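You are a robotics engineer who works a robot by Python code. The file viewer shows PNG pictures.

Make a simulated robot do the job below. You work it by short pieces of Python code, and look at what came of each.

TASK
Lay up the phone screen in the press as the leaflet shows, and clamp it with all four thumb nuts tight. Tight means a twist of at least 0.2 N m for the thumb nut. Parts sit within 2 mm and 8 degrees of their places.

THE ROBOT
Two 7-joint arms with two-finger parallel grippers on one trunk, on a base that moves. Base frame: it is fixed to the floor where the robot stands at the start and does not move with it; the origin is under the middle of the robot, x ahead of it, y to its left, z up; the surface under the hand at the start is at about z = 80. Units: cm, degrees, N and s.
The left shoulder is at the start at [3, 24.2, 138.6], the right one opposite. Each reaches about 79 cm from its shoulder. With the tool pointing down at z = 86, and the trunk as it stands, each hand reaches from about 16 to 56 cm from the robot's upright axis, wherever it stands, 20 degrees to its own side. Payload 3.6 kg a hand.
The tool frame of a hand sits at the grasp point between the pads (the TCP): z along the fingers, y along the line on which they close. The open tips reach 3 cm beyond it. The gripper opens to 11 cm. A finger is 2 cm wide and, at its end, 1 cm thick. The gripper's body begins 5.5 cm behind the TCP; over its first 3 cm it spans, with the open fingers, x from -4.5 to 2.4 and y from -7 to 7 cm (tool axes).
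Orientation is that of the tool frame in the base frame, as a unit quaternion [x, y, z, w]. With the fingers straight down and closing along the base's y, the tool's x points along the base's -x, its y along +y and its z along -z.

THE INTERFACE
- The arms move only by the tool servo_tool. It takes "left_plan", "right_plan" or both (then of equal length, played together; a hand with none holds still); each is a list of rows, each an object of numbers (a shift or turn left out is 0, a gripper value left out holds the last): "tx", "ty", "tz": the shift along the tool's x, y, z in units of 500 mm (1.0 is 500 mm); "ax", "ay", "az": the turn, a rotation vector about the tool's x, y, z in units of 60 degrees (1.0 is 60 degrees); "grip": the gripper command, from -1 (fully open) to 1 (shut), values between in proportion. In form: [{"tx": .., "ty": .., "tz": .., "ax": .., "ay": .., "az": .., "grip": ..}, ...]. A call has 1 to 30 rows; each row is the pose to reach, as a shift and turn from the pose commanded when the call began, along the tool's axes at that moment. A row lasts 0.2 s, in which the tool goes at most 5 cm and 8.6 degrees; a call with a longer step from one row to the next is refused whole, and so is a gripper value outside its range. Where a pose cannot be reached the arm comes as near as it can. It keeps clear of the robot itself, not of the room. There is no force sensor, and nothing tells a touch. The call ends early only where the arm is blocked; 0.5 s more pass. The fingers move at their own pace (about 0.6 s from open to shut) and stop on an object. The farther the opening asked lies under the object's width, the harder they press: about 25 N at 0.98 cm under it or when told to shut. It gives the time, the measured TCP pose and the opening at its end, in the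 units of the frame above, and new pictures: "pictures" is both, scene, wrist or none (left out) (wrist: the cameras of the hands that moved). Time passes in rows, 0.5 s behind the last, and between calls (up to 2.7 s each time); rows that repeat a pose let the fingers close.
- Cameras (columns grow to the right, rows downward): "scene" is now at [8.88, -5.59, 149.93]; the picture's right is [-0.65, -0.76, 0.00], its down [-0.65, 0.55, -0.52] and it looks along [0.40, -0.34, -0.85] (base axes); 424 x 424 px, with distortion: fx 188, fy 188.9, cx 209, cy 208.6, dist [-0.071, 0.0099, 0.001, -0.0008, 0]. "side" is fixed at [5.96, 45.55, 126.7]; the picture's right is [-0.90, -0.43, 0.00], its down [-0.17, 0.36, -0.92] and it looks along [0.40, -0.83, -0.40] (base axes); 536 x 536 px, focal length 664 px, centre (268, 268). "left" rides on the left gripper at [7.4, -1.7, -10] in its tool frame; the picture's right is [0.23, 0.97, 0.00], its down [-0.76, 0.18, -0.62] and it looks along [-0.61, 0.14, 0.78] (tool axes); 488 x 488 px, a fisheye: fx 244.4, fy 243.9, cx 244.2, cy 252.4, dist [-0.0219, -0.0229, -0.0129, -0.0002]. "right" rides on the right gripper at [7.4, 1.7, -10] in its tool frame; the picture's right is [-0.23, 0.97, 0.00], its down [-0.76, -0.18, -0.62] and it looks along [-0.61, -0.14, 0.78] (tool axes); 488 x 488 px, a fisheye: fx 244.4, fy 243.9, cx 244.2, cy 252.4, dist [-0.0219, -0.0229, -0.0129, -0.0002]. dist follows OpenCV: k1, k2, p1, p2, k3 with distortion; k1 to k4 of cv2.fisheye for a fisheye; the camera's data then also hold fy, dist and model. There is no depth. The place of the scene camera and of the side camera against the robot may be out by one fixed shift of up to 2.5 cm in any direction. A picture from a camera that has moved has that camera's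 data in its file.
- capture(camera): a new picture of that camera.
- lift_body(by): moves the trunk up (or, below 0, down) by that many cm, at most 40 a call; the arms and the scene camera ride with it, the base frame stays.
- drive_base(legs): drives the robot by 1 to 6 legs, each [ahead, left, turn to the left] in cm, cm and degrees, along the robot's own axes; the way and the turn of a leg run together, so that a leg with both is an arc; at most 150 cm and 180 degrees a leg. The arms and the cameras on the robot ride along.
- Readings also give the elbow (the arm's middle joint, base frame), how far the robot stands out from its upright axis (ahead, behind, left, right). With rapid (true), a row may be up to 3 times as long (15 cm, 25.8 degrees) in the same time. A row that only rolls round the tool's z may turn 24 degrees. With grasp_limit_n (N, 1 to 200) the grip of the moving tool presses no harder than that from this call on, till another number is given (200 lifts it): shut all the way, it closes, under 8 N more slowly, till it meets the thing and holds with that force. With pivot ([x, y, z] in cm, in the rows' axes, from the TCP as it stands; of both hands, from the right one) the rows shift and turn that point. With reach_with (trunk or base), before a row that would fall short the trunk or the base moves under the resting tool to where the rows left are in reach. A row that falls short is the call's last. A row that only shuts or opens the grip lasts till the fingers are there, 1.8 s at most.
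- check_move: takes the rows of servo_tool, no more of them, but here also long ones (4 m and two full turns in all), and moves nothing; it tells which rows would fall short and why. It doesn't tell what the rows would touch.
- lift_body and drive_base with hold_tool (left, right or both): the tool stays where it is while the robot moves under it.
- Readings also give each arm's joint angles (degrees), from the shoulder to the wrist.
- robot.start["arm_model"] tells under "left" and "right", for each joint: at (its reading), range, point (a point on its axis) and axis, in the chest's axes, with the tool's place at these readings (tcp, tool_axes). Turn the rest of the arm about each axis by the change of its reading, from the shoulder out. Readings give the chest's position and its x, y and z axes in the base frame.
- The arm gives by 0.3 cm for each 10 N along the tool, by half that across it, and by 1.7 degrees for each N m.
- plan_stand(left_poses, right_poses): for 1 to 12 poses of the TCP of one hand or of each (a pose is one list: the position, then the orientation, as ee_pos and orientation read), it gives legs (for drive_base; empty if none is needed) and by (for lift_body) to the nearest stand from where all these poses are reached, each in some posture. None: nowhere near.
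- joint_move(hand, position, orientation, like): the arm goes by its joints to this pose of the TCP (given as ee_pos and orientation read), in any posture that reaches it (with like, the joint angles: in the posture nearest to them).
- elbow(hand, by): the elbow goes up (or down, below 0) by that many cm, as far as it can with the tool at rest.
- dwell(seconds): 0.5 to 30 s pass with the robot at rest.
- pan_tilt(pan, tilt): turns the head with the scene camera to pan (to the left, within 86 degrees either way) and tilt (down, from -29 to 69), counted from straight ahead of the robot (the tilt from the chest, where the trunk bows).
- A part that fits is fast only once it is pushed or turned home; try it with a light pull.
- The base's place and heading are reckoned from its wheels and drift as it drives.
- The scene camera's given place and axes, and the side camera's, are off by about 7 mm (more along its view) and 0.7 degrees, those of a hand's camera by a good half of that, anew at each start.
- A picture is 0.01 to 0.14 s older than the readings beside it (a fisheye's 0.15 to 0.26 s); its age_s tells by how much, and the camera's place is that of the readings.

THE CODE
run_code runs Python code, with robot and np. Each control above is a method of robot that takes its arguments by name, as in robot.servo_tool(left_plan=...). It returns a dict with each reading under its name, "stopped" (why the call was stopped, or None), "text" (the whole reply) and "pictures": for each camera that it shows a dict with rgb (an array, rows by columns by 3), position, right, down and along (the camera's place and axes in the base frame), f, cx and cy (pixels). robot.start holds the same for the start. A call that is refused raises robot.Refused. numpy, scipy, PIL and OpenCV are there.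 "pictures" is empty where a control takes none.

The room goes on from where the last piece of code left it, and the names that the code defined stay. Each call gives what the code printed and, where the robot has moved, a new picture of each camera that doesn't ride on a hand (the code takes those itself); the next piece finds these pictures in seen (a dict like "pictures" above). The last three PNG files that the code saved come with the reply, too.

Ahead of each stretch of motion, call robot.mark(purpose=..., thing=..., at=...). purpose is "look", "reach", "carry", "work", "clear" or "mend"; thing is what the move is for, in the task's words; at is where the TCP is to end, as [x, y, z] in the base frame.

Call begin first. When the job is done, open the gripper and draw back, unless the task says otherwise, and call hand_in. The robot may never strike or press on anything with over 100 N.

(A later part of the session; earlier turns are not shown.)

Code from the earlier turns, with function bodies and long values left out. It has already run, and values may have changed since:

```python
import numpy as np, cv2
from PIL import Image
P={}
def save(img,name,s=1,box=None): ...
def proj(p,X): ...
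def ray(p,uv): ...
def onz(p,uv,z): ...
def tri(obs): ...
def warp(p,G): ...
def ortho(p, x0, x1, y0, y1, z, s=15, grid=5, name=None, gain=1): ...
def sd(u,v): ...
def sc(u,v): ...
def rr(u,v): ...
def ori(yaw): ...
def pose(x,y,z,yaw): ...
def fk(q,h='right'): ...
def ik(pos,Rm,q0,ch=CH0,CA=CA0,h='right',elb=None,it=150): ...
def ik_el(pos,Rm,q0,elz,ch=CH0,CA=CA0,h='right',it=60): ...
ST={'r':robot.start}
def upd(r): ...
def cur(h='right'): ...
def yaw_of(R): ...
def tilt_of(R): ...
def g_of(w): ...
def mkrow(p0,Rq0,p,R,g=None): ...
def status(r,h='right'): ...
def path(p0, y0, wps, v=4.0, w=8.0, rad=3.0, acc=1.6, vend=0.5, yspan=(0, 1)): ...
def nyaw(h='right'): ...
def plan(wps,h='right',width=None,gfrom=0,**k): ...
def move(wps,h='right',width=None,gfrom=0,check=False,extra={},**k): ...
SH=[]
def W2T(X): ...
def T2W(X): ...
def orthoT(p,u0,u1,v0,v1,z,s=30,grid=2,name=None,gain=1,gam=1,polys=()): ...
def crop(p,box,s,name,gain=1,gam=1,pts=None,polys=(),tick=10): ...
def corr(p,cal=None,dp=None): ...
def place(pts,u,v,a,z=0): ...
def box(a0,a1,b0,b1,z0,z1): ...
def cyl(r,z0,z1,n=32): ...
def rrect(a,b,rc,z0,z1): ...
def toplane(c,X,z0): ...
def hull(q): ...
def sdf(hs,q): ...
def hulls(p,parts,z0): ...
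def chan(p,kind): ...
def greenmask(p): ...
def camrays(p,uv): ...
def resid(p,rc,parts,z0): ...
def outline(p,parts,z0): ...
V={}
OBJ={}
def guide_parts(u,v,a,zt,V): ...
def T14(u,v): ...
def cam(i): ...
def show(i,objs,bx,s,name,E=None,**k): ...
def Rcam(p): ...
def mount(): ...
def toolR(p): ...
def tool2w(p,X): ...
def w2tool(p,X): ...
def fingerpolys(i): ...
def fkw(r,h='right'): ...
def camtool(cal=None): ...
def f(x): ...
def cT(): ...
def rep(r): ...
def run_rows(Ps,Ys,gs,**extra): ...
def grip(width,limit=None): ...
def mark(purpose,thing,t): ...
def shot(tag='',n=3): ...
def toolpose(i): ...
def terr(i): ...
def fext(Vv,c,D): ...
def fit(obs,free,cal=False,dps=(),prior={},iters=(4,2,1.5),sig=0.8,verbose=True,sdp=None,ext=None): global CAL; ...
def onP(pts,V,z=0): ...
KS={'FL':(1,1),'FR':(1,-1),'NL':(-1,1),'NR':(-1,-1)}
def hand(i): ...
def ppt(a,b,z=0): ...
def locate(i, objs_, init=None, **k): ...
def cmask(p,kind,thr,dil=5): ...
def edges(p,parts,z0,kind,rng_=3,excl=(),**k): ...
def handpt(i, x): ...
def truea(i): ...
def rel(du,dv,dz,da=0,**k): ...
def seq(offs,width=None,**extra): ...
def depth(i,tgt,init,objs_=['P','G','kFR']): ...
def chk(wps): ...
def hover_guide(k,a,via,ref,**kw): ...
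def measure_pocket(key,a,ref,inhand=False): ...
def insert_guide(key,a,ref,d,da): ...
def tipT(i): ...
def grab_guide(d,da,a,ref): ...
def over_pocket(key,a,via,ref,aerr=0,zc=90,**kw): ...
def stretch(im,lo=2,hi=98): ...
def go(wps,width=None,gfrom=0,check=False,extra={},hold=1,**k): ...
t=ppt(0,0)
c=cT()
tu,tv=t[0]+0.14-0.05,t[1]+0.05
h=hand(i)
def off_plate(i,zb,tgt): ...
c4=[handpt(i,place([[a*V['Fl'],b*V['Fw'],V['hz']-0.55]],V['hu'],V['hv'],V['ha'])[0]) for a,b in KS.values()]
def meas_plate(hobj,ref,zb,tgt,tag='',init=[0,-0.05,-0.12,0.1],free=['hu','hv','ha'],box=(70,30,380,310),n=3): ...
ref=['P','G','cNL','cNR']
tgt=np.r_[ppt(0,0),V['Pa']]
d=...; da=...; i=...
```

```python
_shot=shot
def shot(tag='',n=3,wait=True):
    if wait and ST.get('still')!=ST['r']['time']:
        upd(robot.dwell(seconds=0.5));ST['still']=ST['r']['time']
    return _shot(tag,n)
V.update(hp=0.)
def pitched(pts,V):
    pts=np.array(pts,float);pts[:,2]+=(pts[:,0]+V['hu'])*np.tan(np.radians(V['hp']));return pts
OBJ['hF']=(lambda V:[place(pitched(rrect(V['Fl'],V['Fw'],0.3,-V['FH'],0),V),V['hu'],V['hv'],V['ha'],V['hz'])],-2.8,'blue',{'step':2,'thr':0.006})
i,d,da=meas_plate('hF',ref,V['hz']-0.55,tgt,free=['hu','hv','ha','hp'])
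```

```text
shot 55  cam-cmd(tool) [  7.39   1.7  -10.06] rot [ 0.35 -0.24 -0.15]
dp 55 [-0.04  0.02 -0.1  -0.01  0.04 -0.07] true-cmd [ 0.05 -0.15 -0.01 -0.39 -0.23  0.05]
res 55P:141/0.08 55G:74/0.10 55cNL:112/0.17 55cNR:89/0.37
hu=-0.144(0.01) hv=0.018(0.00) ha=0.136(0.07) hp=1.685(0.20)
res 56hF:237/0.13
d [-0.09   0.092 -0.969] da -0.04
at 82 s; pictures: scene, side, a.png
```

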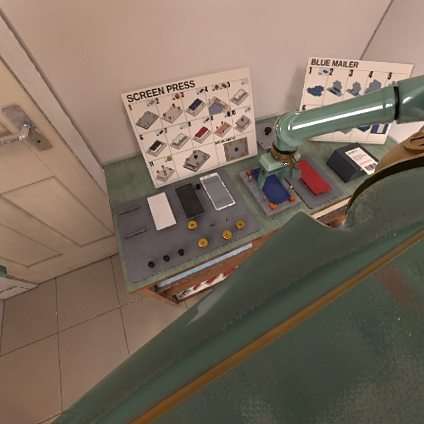

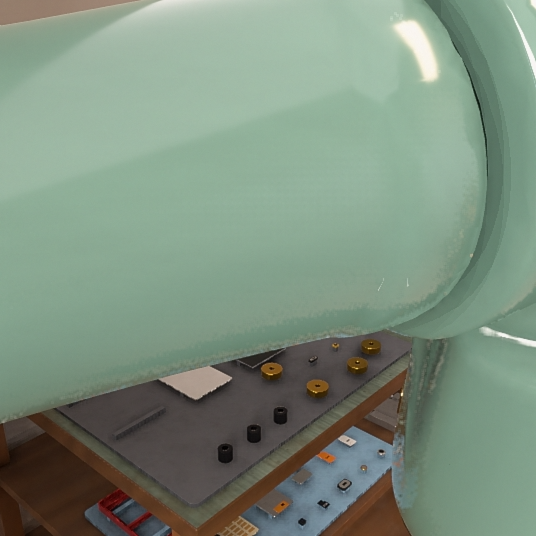

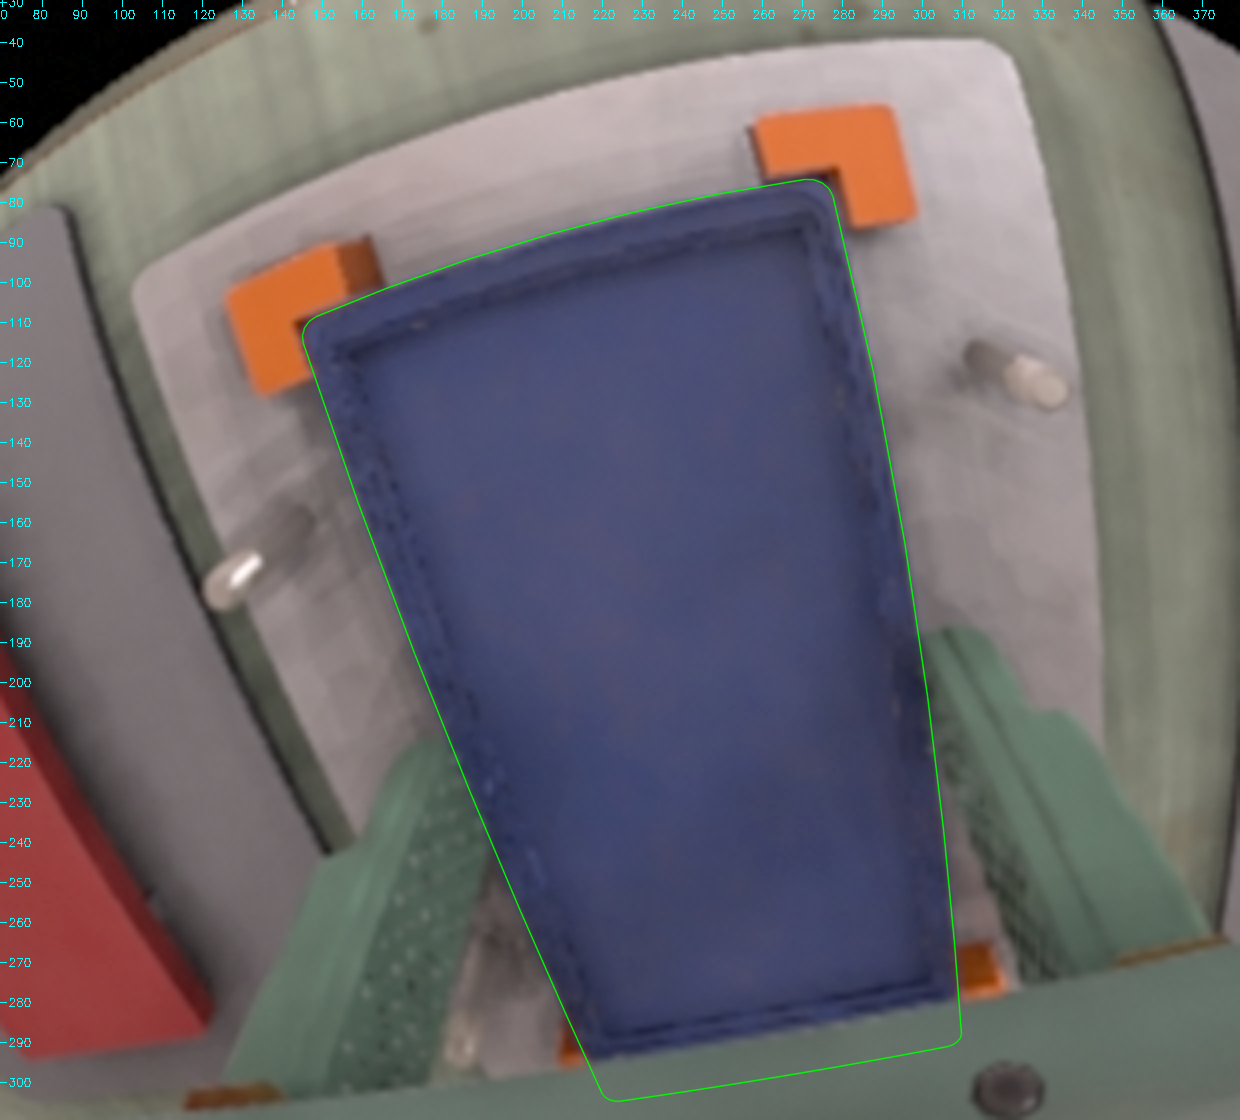

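```python
seq([[-0.04,0.01,0.18],[-0.1,0.02,0.18],[-0.1,0.02,-0.05],[-0.1,0.02,-0.3]])
i,d,da=meas_plate('hF',ref,V['hz']-0.55,tgt,free=['hu','hv','ha','hp'])
```

```text
t 83.0 cmdT [ 42.21 -36.54  85.28  -0.6 ] meas-cmd [-0.11  0.06  0.01] 0.22 tilt [-0.26 -0.2 ] w 7.12 q [ 45  88 -76 112  91 -67  63] elz 120.73 chz 123.66 stop None
shot 57  cam-cmd(tool) [ 7.35  1.76 -9.93] rot [ 0.02  0.25 -0.05]
dp 57 [-0.1   0.08  0.19  0.07  0.02  0.02] true-cmd [ 0.07 -0.04 -0.13 -0.14  0.29  0.25]
res 57P:119/0.26 57G:74/0.12 57cNL:114/0.20 57cNR:103/0.28
hu=-0.143(0.01) hv=0.016(0.00) ha=0.179(0.06) hp=1.858(0.20)
res 58hF:243/0.15
d [-0.003 -0.041 -0.55 ] da -0.28
at 84 s; pictures: scene, side, a.png
```

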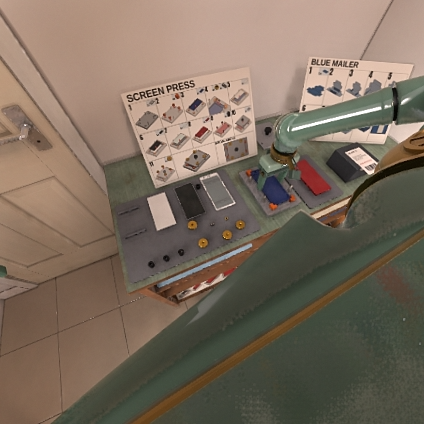

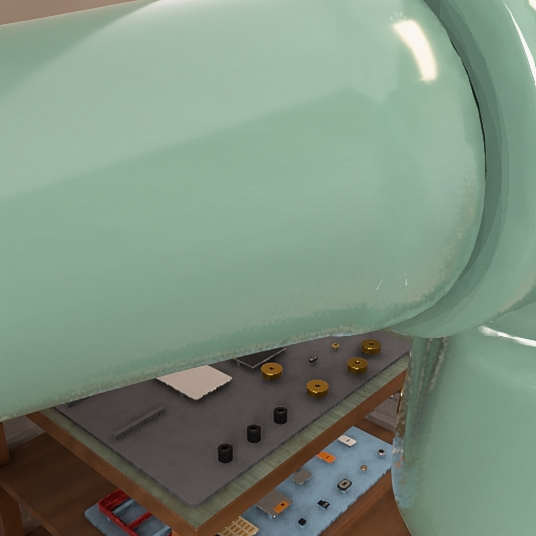

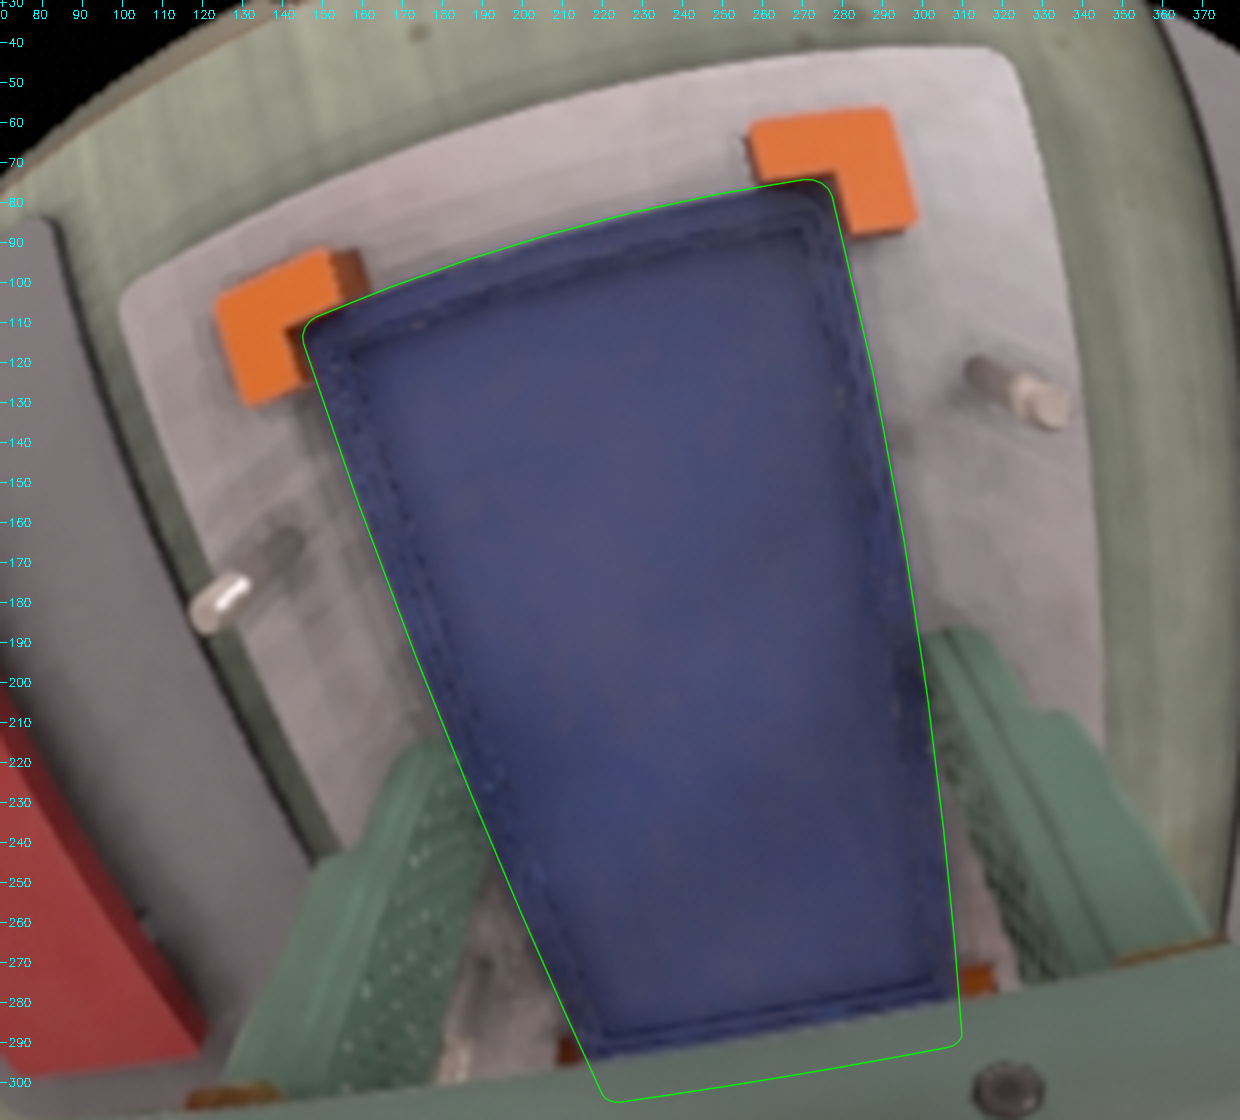

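```python
seq([[0,-0.02,-0.3],[0,-0.02,-0.52],[0,-0.02,-0.58]])
i,d,da=meas_plate('hF',ref,V['hz']-0.55,tgt,free=['hu','hv','ha','hp']);print(tipT(i))
if d[2]>-0.12:
    mark('clear','blue frame',[42.2,-36.6,89]);grip(8.2)
```

```text
t 84.3 cmdT [ 42.21 -36.56  84.7   -0.6 ] meas-cmd [0.09 0.01 0.1 ] 0.1 tilt [-0.44  0.18] w 7.12 q [ 44  88 -76 111  91 -66  62] elz 120.48 chz 123.66 stop None
shot 59  cam-cmd(tool) [  7.26   1.74 -10.12] rot [ 0.08  0.46 -0.14]
dp 59 [-0.    0.06  0.03 -0.01  0.02  0.01] true-cmd [ 0.02 -0.08  0.02 -0.09  0.51  0.18]
res 59P:150/0.19 59G:72/0.09 59cNL:116/0.13 59cNR:110/0.34
hu=-0.140(0.01) hv=0.015(0.00) ha=0.103(0.06) hp=0.978(0.20)
res 60hF:245/0.14
d [ 0.037  0.018 -0.123] da -0.13
[ 42.23105716 -36.64244028  81.5092759 ]
at 85 s; pictures: scene, side, a.png
```

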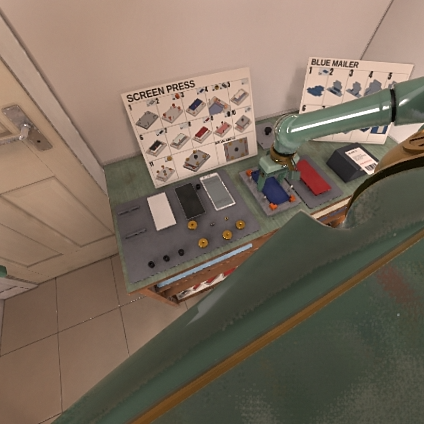

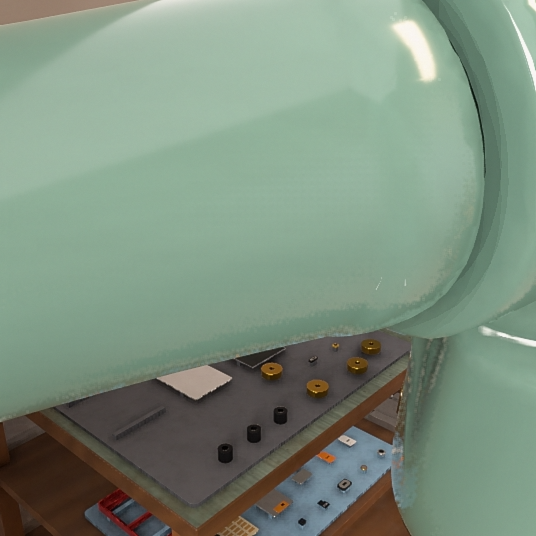

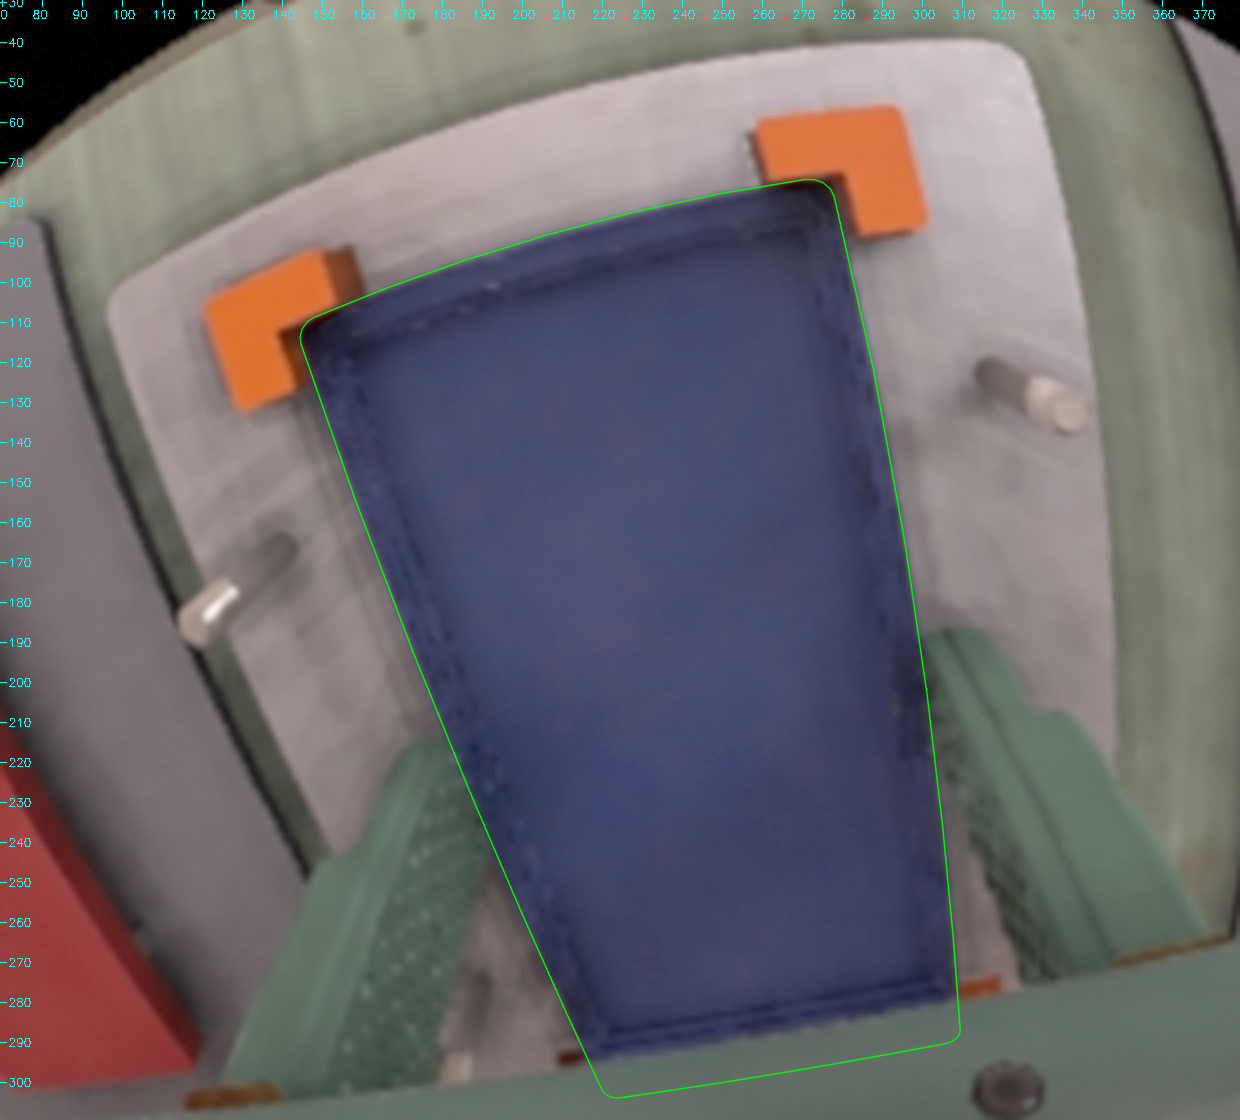

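```python
seq([[0,0,-0.08]]);mark('clear','blue frame',[42.2,-36.6,88.3]);grip(8.2)
c=cT();go([[c[0],c[1],86.5,0],[c[0]+0.8,c[1],88.3,-0.6]],v=2.5,hold=0)
i=shot('frame seated',n=12);iS=i;locate(i,['P','G','cNL','cNR','cFL','cFR'],init=[0,-0.05,-0.2,0.1])
V.update(Ru=V['Pu'],Rv=V['Pv'],Ra=V['Pa'],Rz=81.85)
def onR(pts,V,z=0): return place(pts,V['Ru'],V['Rv'],V['Ra'],V['Rz']+z)
OBJ['R']=(lambda V:[onR(rrect(V['Fl'],V['Fw'],0.3,-0.55,0),V)],81.8,'blue',{'step':2,'thr':0.006,'excl':[('orange',0.1)]})
fit([(i,'R')],['Ru','Rv','Ra','Rz'],iters=(3,1.5))
orthoT(cam(i),31,53,-44,-29,V['Rz'],48,name='a.png',gam=0.7,grid=1)
ims=[]
for j in (3,2,6,25):
    ims.append(orthoT(cam(j),35,38.5,-18.5,-10,81.0,80,gam=0.7,grid=1))
Image.fromarray(np.vstack([np.hstack(ims[:2]),np.hstack(ims[2:])])).save('b.png')
crop(P['side'],(300,335,350,370),24,'c.png',gam=0.7);
```

```text
t 85.4 cmdT [ 42.21 -36.56  84.62  -0.6 ] meas-cmd [0.04 0.11 0.2 ] 0.1 tilt [-0.57  0.08] w 7.12 q [ 44  88 -76 111  91 -66  62] elz 120.53 chz 123.66 stop None
t 85.9 cmdT [ 42.21 -36.56  84.62  -0.6 ] meas-cmd [-0.01 -0.01  0.06] 0.22 tilt [0.13 0.1 ] w 8.19 q [ 44  88 -76 111  90 -65  62] elz 120.36 chz 123.66 stop None
t 86.9 cmdT [ 43.01 -36.56  88.3   -0.6 ] meas-cmd [-0.08  0.02 -0.07] 0.22 tilt [0.24 0.08] w 8.2 q [ 46  91 -73 114  96 -71  62] elz 122.15 chz 123.66 stop None
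shot 61 frame seated cam-cmd(tool) [ 7.51  1.58 -9.94] rot [-0.18 -0.16 -0.17]
dp 61 [ 0.09  0.1   0.01  0.02  0.04 -0.05] true-cmd [-0.05 -0.14 -0.15  0.23 -0.04  0.17]
res 61P:162/0.17 61G:83/0.12 61cNL:100/0.22 61cNR:92/0.38 61cFL:75/0.34 61cFR:73/0.13
Ru=42.099(0.01) Rv=-36.635(0.01) Ra=-0.352(0.08) Rz=81.777(0.02)
res 61R:243/0.18
at 87 s; pictures: scene, side, a.png, b.png, c.png
```

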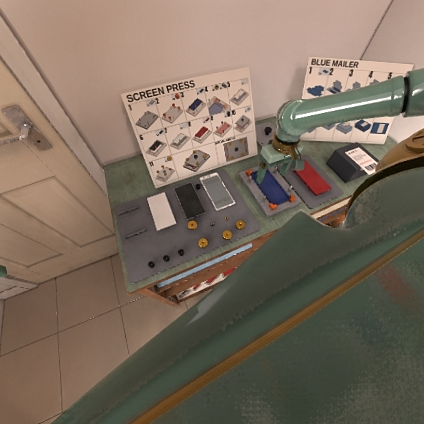

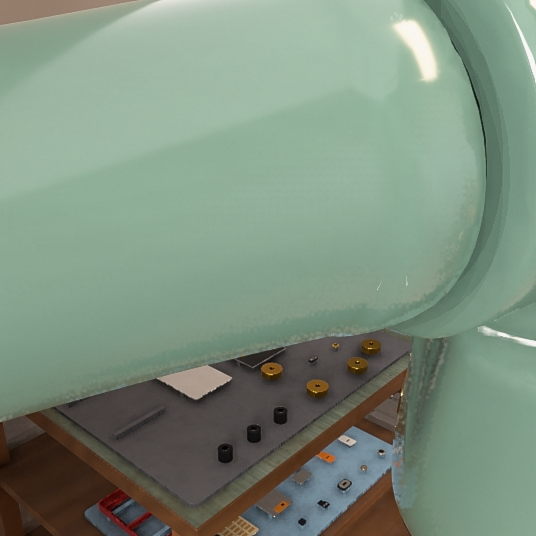

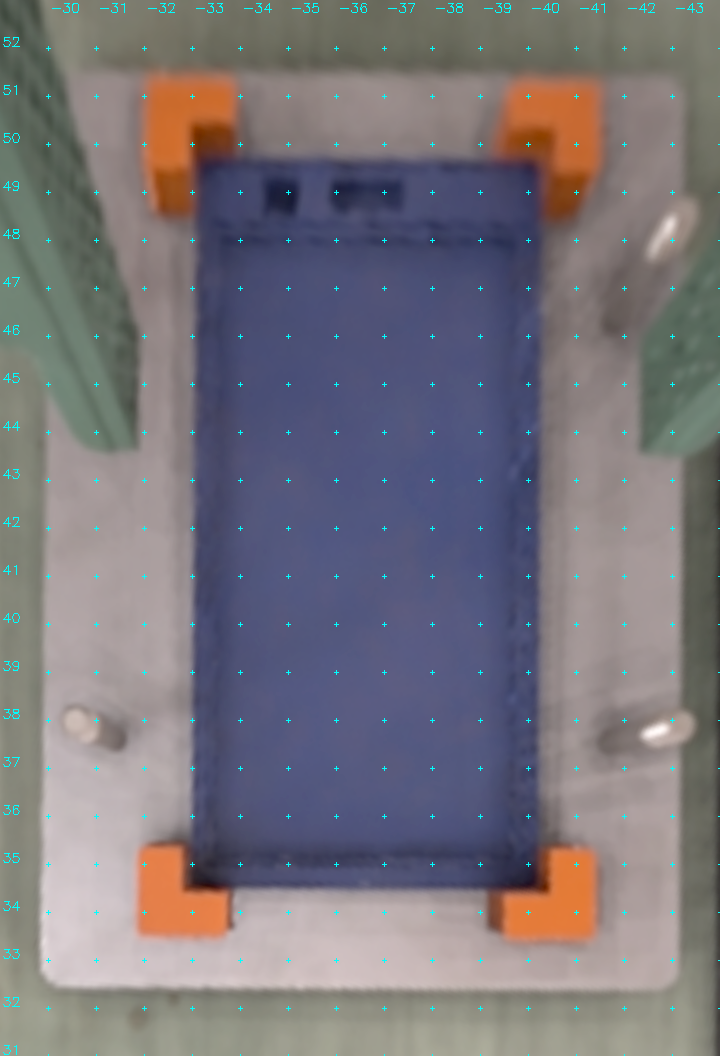

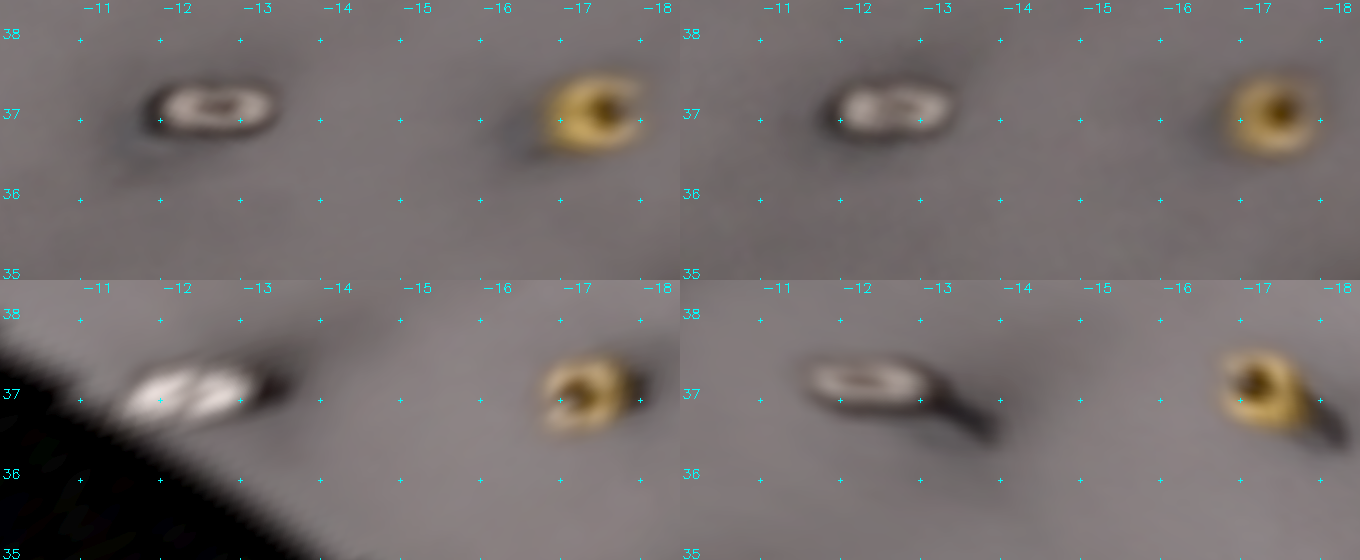

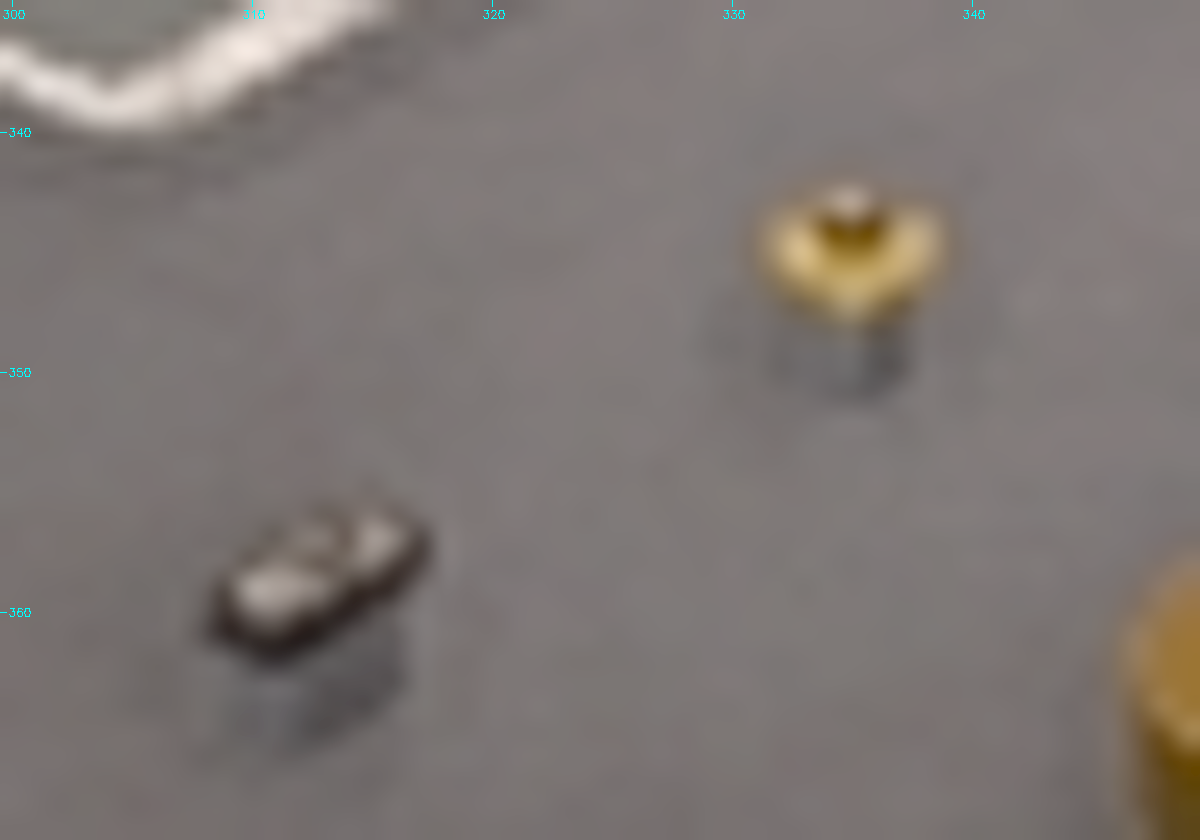

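```python
mark('reach','earpiece',[36.75,-12.45,84.3])
go([[38.5,-22,88.5,0],[36.75,-12.4,87.5,0],[36.75,-12.4,85.3,-0.4]],rad=2.5,v=4,width=2.4,hold=0)
i=shot('ear hover',n=12);iE=i;locate(i,['n0','n1','n2','n3','G','s2'],init=[0,-0.05,-0.15,0.1])
A=crop(SH[i],(215,180,275,230),12,None,gam=0.8);B=crop(SH[i],(140,190,200,240),12,None,gam=0.8);Image.fromarray(np.hstack([A,B])).save('a.png')
show(i,['n0','n1','n2','n3','G','s2'],(20,10,470,300),3,'b.png',gam=0.8);print(tipT(i))
```

```text
t 89.8 cmdT [ 36.75 -12.4   85.3   -0.4 ] meas-cmd [-0.03  0.13  0.04] -0.1 tilt [0. 0.] w 2.36 q [  51   55  -80  126   85 -101  119] elz 109.19 chz 123.66 stop None
shot 62 ear hover cam-cmd(tool) [  7.47   1.81 -10.14] rot [-0.17 -0.13 -0.02]
dp 62 [ 0.04 -0.05 -0.   -0.05  0.07 -0.13] true-cmd [-0.09  0.08 -0.03  0.22 -0.17  0.01]
res 62n0:79/0.16 62n1:94/0.20 62n2:93/0.14 62n3:79/0.19 62G:17/0.45 62s2:59/0.21
[ 36.66083613 -12.31932044  82.05717589]
at 90 s; pictures: scene, side, a.png, b.png
```

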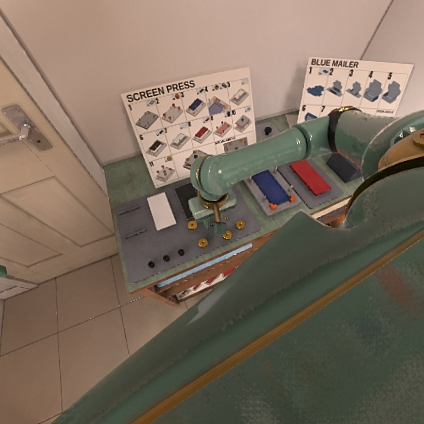

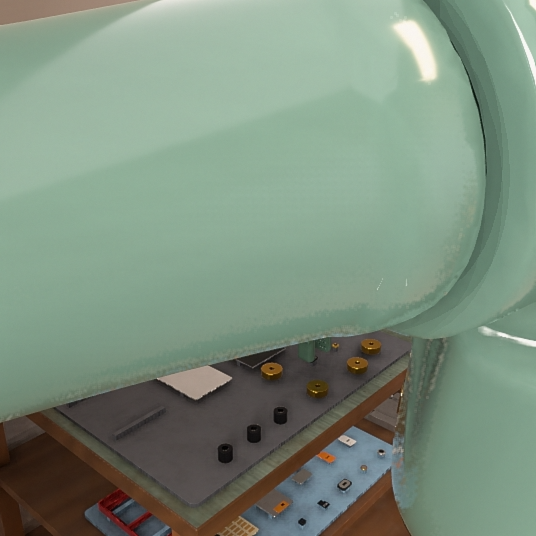

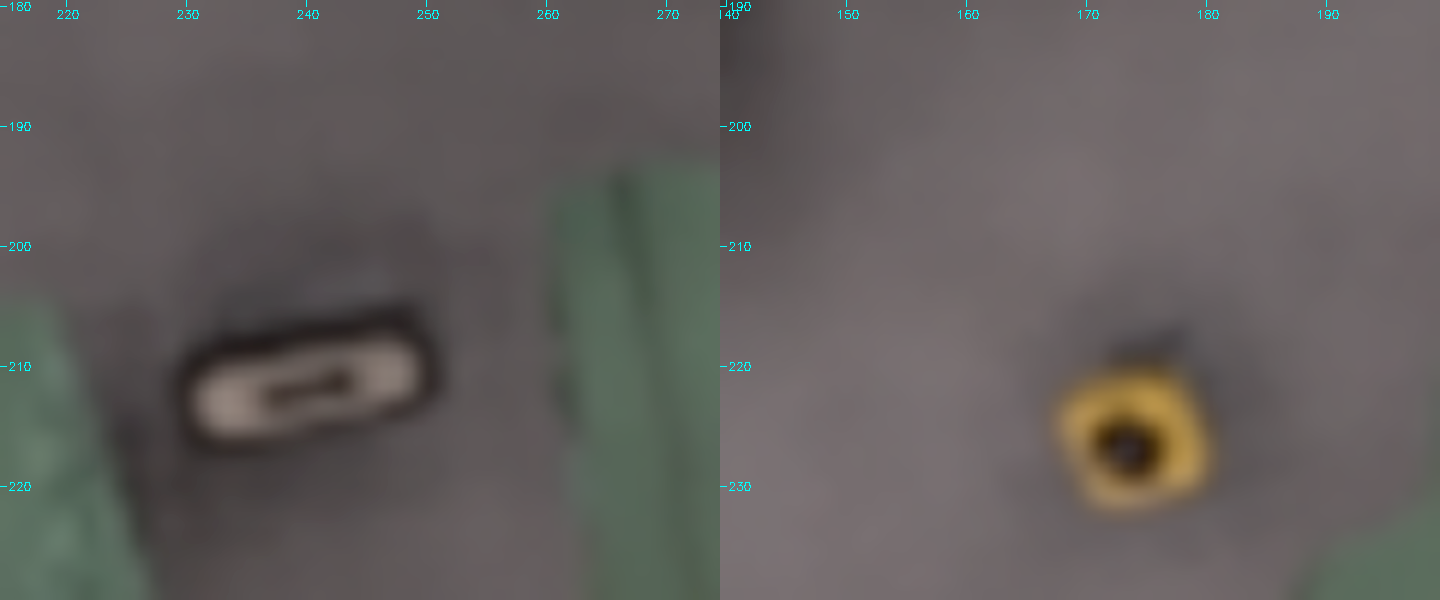

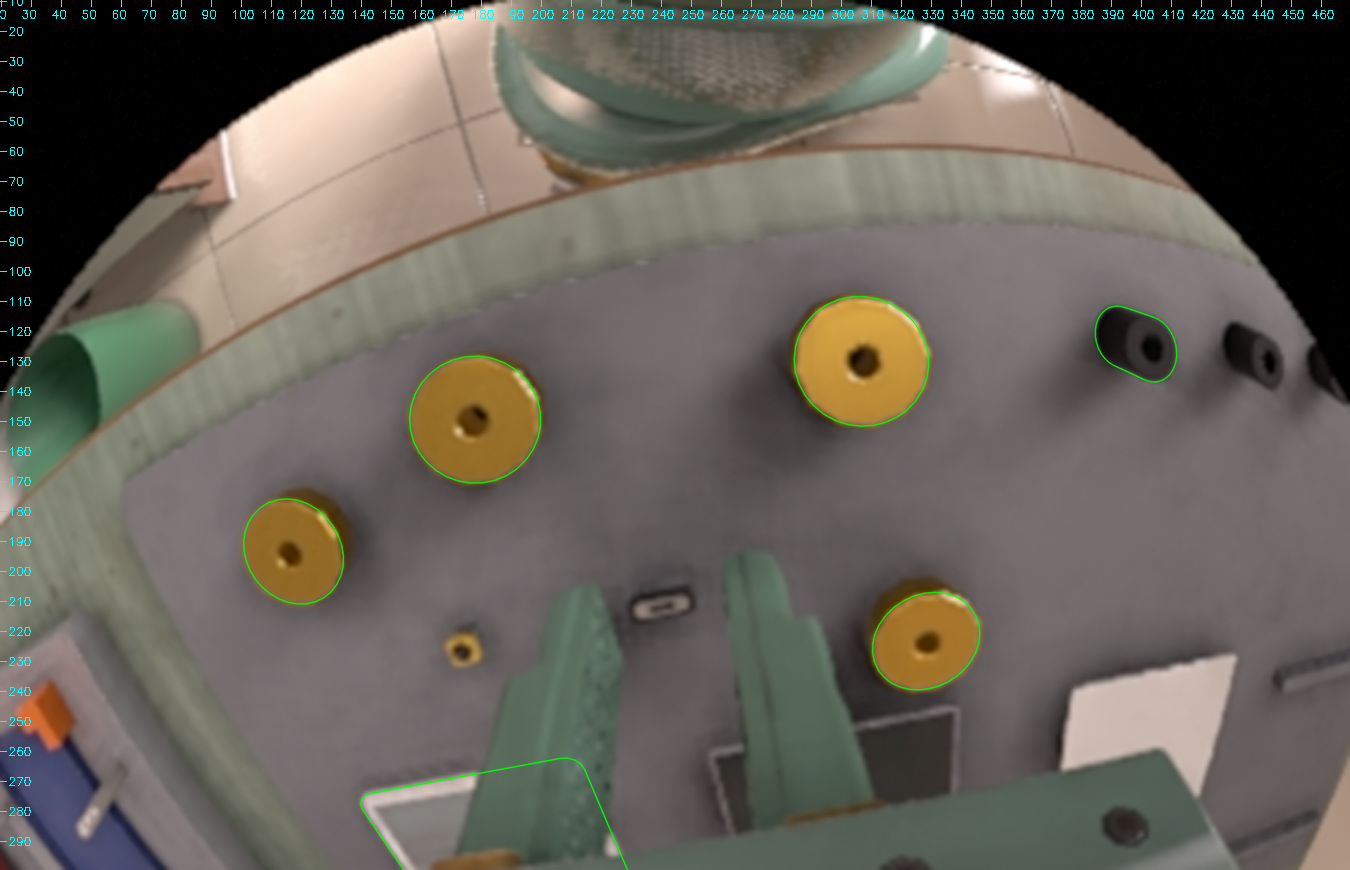

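```python
V.update(eu=37.1,ev=-12.45,ea=-0.4,ez=81.2,el=0.22,ew=0.63,eL=0.3,eW=0.74,eH=0.22,mu=37.05,mv=-17.35,ma=-0.4,mz=81.15,ms=0.37,mH=0.25,mlz=81.25,mlr=0.2)
OBJ['et']=(lambda V:[place(rrect(V['el'],V['ew'],0.17,0,0),V['eu'],V['ev'],V['ea'],V['ez'])],81.2,'bright',{'step':0.7,'usegm':False})
OBJ['eb']=(lambda V:[place(rrect(V['eL'],V['eW'],0.12,-V['eH'],-0.02),V['eu'],V['ev'],V['ea'],V['ez'])],81.2,'dark',{'step':0.7,'usegm':False,'thr':0.008})
OBJ['mb']=(lambda V:[place(rrect(V['ms'],V['ms'],0.06,-V['mH'],0),V['mu'],V['mv'],V['ma'],V['mz'])],81.1,'yellow',{'step':0.7,'usegm':False})
OBJ['ml']=(lambda V:[place(cyl(V['mlr'],0,0,16),V['mu'],V['mv'],0,V['mlz'])],81.2,'dark',{'step':0.6,'usegm':False})
js=[0,2,3,25,26,62]
fit([(j,'et') for j in js],['eu','ev','ez','el','ew','ea'],iters=(2.5,1.5,1.2))
fit([(62,'eb')],['eL','eW','eH'],iters=(1.5,1.2))
fit([(j,'mb') for j in js+[6]],['mu','mv','mz','ms','mH','ma'],iters=(2.5,1.5,1.2))
fit([(j,'ml') for j in [3,25,26,62]],['mlz','mlr'],iters=(1.5,1.2))
ims=[]
for j in (3,25,62):
    row=[]
    for c,ob in (([V['eu'],V['ev'],V['ez']],['et','eb']),([V['mu'],V['mv'],V['mz']],['mb','ml'])):
        uv=np.round(proj(cam(j),T2W(c))).astype(int);row.append(show(j,ob,(uv[0]-16,uv[1]-16,uv[0]+16,uv[1]+16),14,None,gam=0.8))
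    ims.append(np.vstack(row))
Image.fromarray(np.hstack(ims)).save('a.png')
```

```text
eu=37.091(0.01) ev=-12.568(0.01) ez=81.167(0.02) el=0.214(0.01) ew=0.592(0.01) ea=-0.760(1.46)
res 0et:18/0.29 2et:36/0.17 3et:44/0.21 25et:35/0.14 26et:37/0.21 62et:59/0.18
eL=0.389(0.01) eW=0.745(0.01) eH=0.063(0.04)
res 62eb:80/0.23
mu=37.054(0.01) mv=-17.356(0.01) mz=81.255(0.02) ms=0.341(0.01) mH=0.316(0.03) ma=-3.158(2.67)
res 0mb:16/0.43 2mb:23/0.30 3mb:32/0.19 25mb:43/0.11 26mb:44/0.12 62mb:52/0.19 6mb:33/0.36
mlz=81.176(0.01) mlr=0.211(0.01)
res 3ml:22/0.09 25ml:25/0.10 26ml:25/0.11 62ml:31/0.17
at 90 s; pictures: a.png
```

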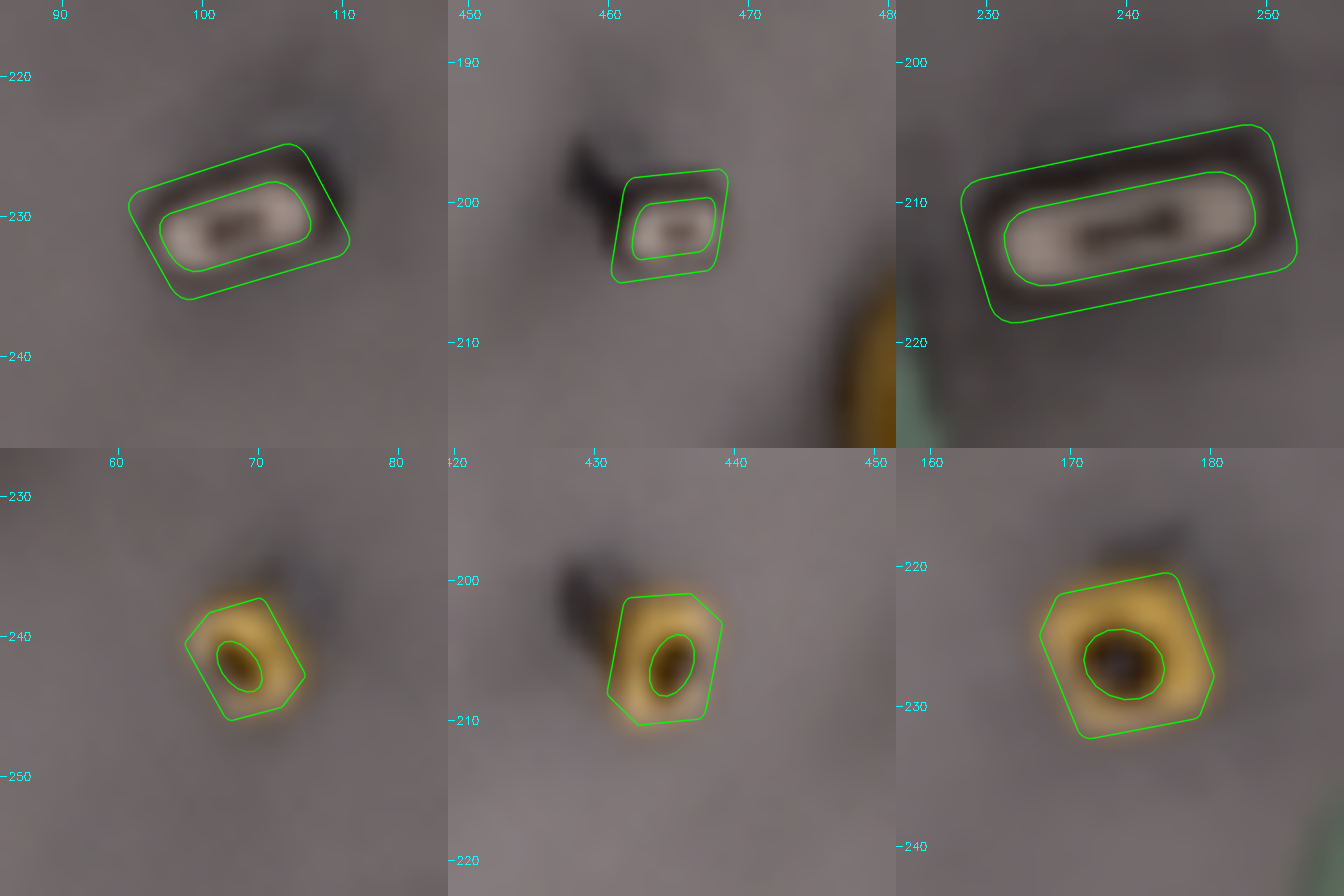

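```python
refm=['n0','n1','n2','n3','s2']
def to_tip(tg,a,ref,i,tol=(0.08,0.04,0.035),maxit=3,width=None):
    for k in range(maxit+1):
        d=np.array(tg)-tipT(i);da=a-truea(i);print('to go',np.round(d,3),round(da,2))
        if (np.all(np.abs(d)<tol) and abs(da)<1.0) or k==maxit: return i
        e=terr(i)
        rel(d[0],d[1],d[2]+(0.04 if d[2]<-0.5 else 0),da if abs(da)>0.3 else 0,hold=0,width=width)
        i=shot('adj');locate(i,ref,init=[e[0],e[1],e[2],e[5]],verbose=2)
i=to_tip([V['eu']-0.55,V['ev'],81.02],-0.45,refm,iE,maxit=2)
fit([(i,'et')],['eu','ev'],iters=(2,1.2))
show(i,['et'],(205,180,280,240),14,'a.png',gam=0.8);
```

```text
to go [-0.12  -0.248 -1.037] -0.06
t 91.0 cmdT [ 36.63 -12.65  84.3   -0.4 ] meas-cmd [ 0.01  0.19 -0.1 ] -0.1 tilt [0. 0.] w 2.36 q [ 50  54 -80 125  82 -99 117] elz 109.01 chz 123.66 stop None
shot 63 adj cam-cmd(tool) [ 7.48  1.88 -9.99] rot [-0.16 -0.09 -0.03]
dp 63 [ 0.12 -0.01 -0.02  0.02  0.01 -0.09] true-cmd [-0.03  0.11 -0.15  0.28 -0.08  0.01]
to go [-0.059 -0.028  0.075] -0.06
t 92.0 cmdT [ 36.57 -12.68  84.38  -0.4 ] meas-cmd [-0.07  0.09  0.  ] -0.1 tilt [0. 0.] w 2.36 q [ 50  55 -80 125  82 -99 117] elz 108.97 chz 123.66 stop None
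shot 64 adj cam-cmd(tool) [ 7.55  1.75 -9.94] rot [-0.13 -0.12  0.05]
dp 64 [ 0.15 -0.01  0.05  0.05  0.06 -0.1 ] true-cmd [-0.08  0.02 -0.2   0.27 -0.09  0.  ]
to go [0.053 0.084 0.049] -0.05
eu=37.076(0.01) ev=-12.569(0.01)
res 64et:63/0.16
at 93 s; pictures: scene, side, a.png
```

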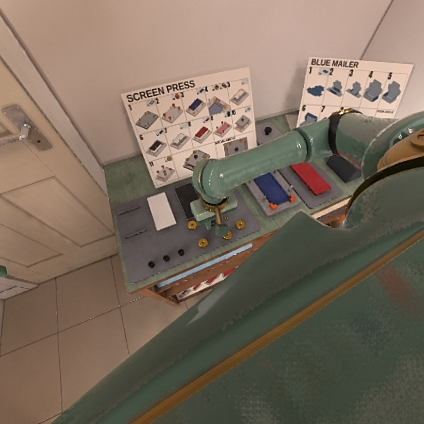

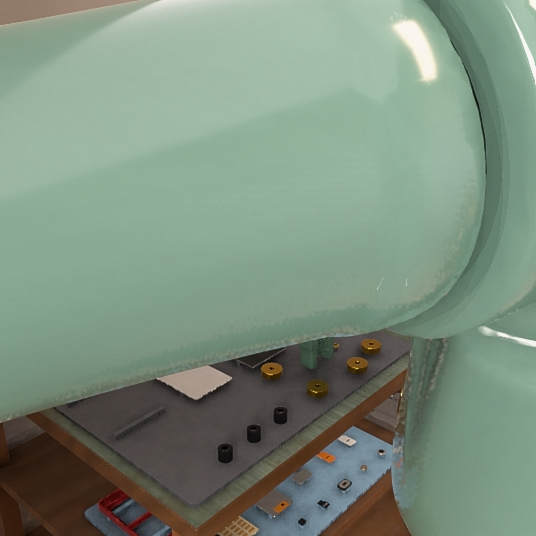

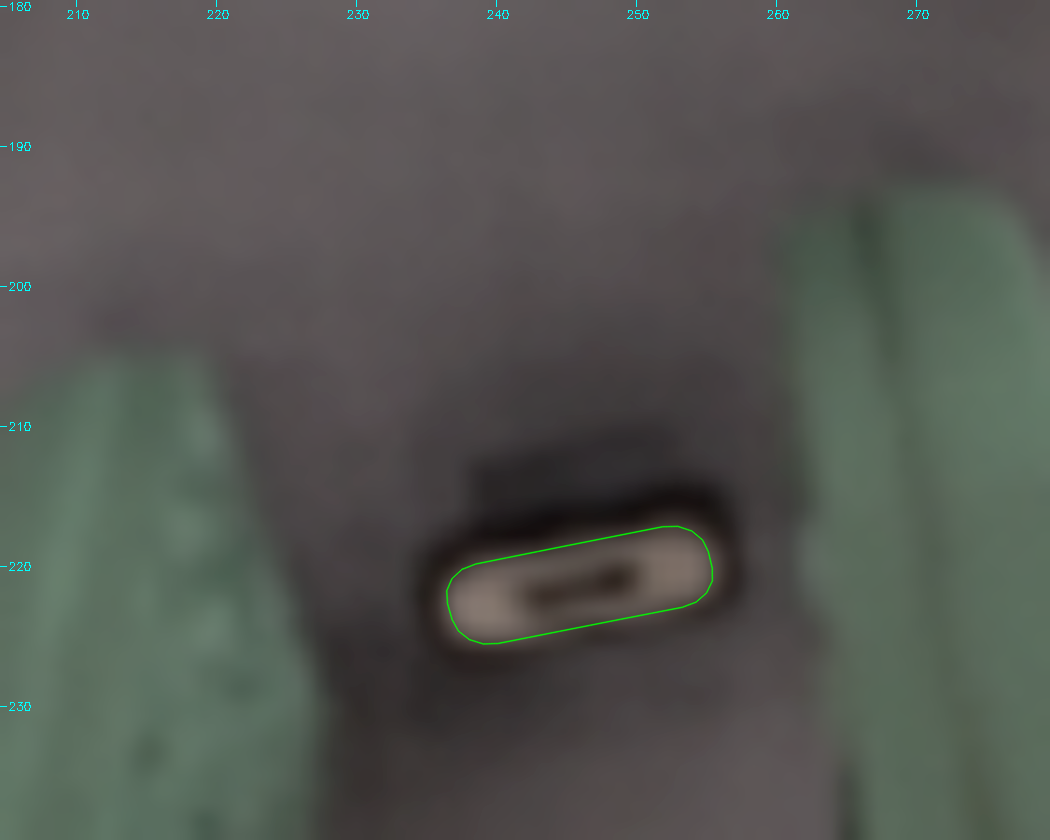

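```python
rel(0.03,0.03,0.06,hold=0,width=1.8)
i=shot('adj');locate(i,refm,init=[-0.08,0.02,-0.2,0],verbose=2);d=np.array([V['eu']-0.55,V['ev'],81.02])-tipT(i);print(d)
if abs(d[2])<0.06 and abs(d[1])<0.12:
    r=grip(0,8);i=shot('ear gripped',n=10);locate(i,refm,init=[-0.08,0.02,-0.2,0],verbose=2);print(tipT(i))
    fit([(i,'et')],['eu','ev','ea'],iters=(2,1.2))
show(i,['et'],(205,180,280,240),14,'a.png',gam=0.7);
```

```text
t 93.1 cmdT [ 36.6  -12.65  84.44  -0.4 ] meas-cmd [-0.05 -0.03  0.05] -0.1 tilt [0. 0.] w 1.74 q [ 50  55 -80 125  82 -99 117] elz 108.97 chz 123.66 stop None
shot 65 adj cam-cmd(tool) [  7.48   1.81 -10.03] rot [-0.19 -0.06  0.01]
dp 65 [ 0.1  -0.02  0.02 -0.03 -0.02 -0.18] true-cmd [-0.08  0.01 -0.19  0.29 -0.06  0.  ]
[ 0.00242618  0.07084244 -0.01328804]
t 94.6 cmdT [ 36.6  -12.65  84.44  -0.4 ] meas-cmd [-0.06  0.11 -0.09] -0.1 tilt [0. 0.] w 1.41 q [ 50  55 -80 125  83 -99 117] elz 109.02 chz 123.66 stop None
shot 66 ear gripped cam-cmd(tool) [ 7.47  1.96 -9.97] rot [-0.06 -0.12  0.07]
dp 66 [ 0.16  0.    0.07 -0.04 -0.04 -0.14] true-cmd [-0.07  0.09 -0.21  0.21 -0.07 -0.01]
[ 36.53348646 -12.55678407  81.01871237]
eu=37.162(0.01) ev=-12.572(0.02) ea=6.069(1.79)
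res 66et:57/0.14
at 95 s; pictures: scene, side, a.png
```

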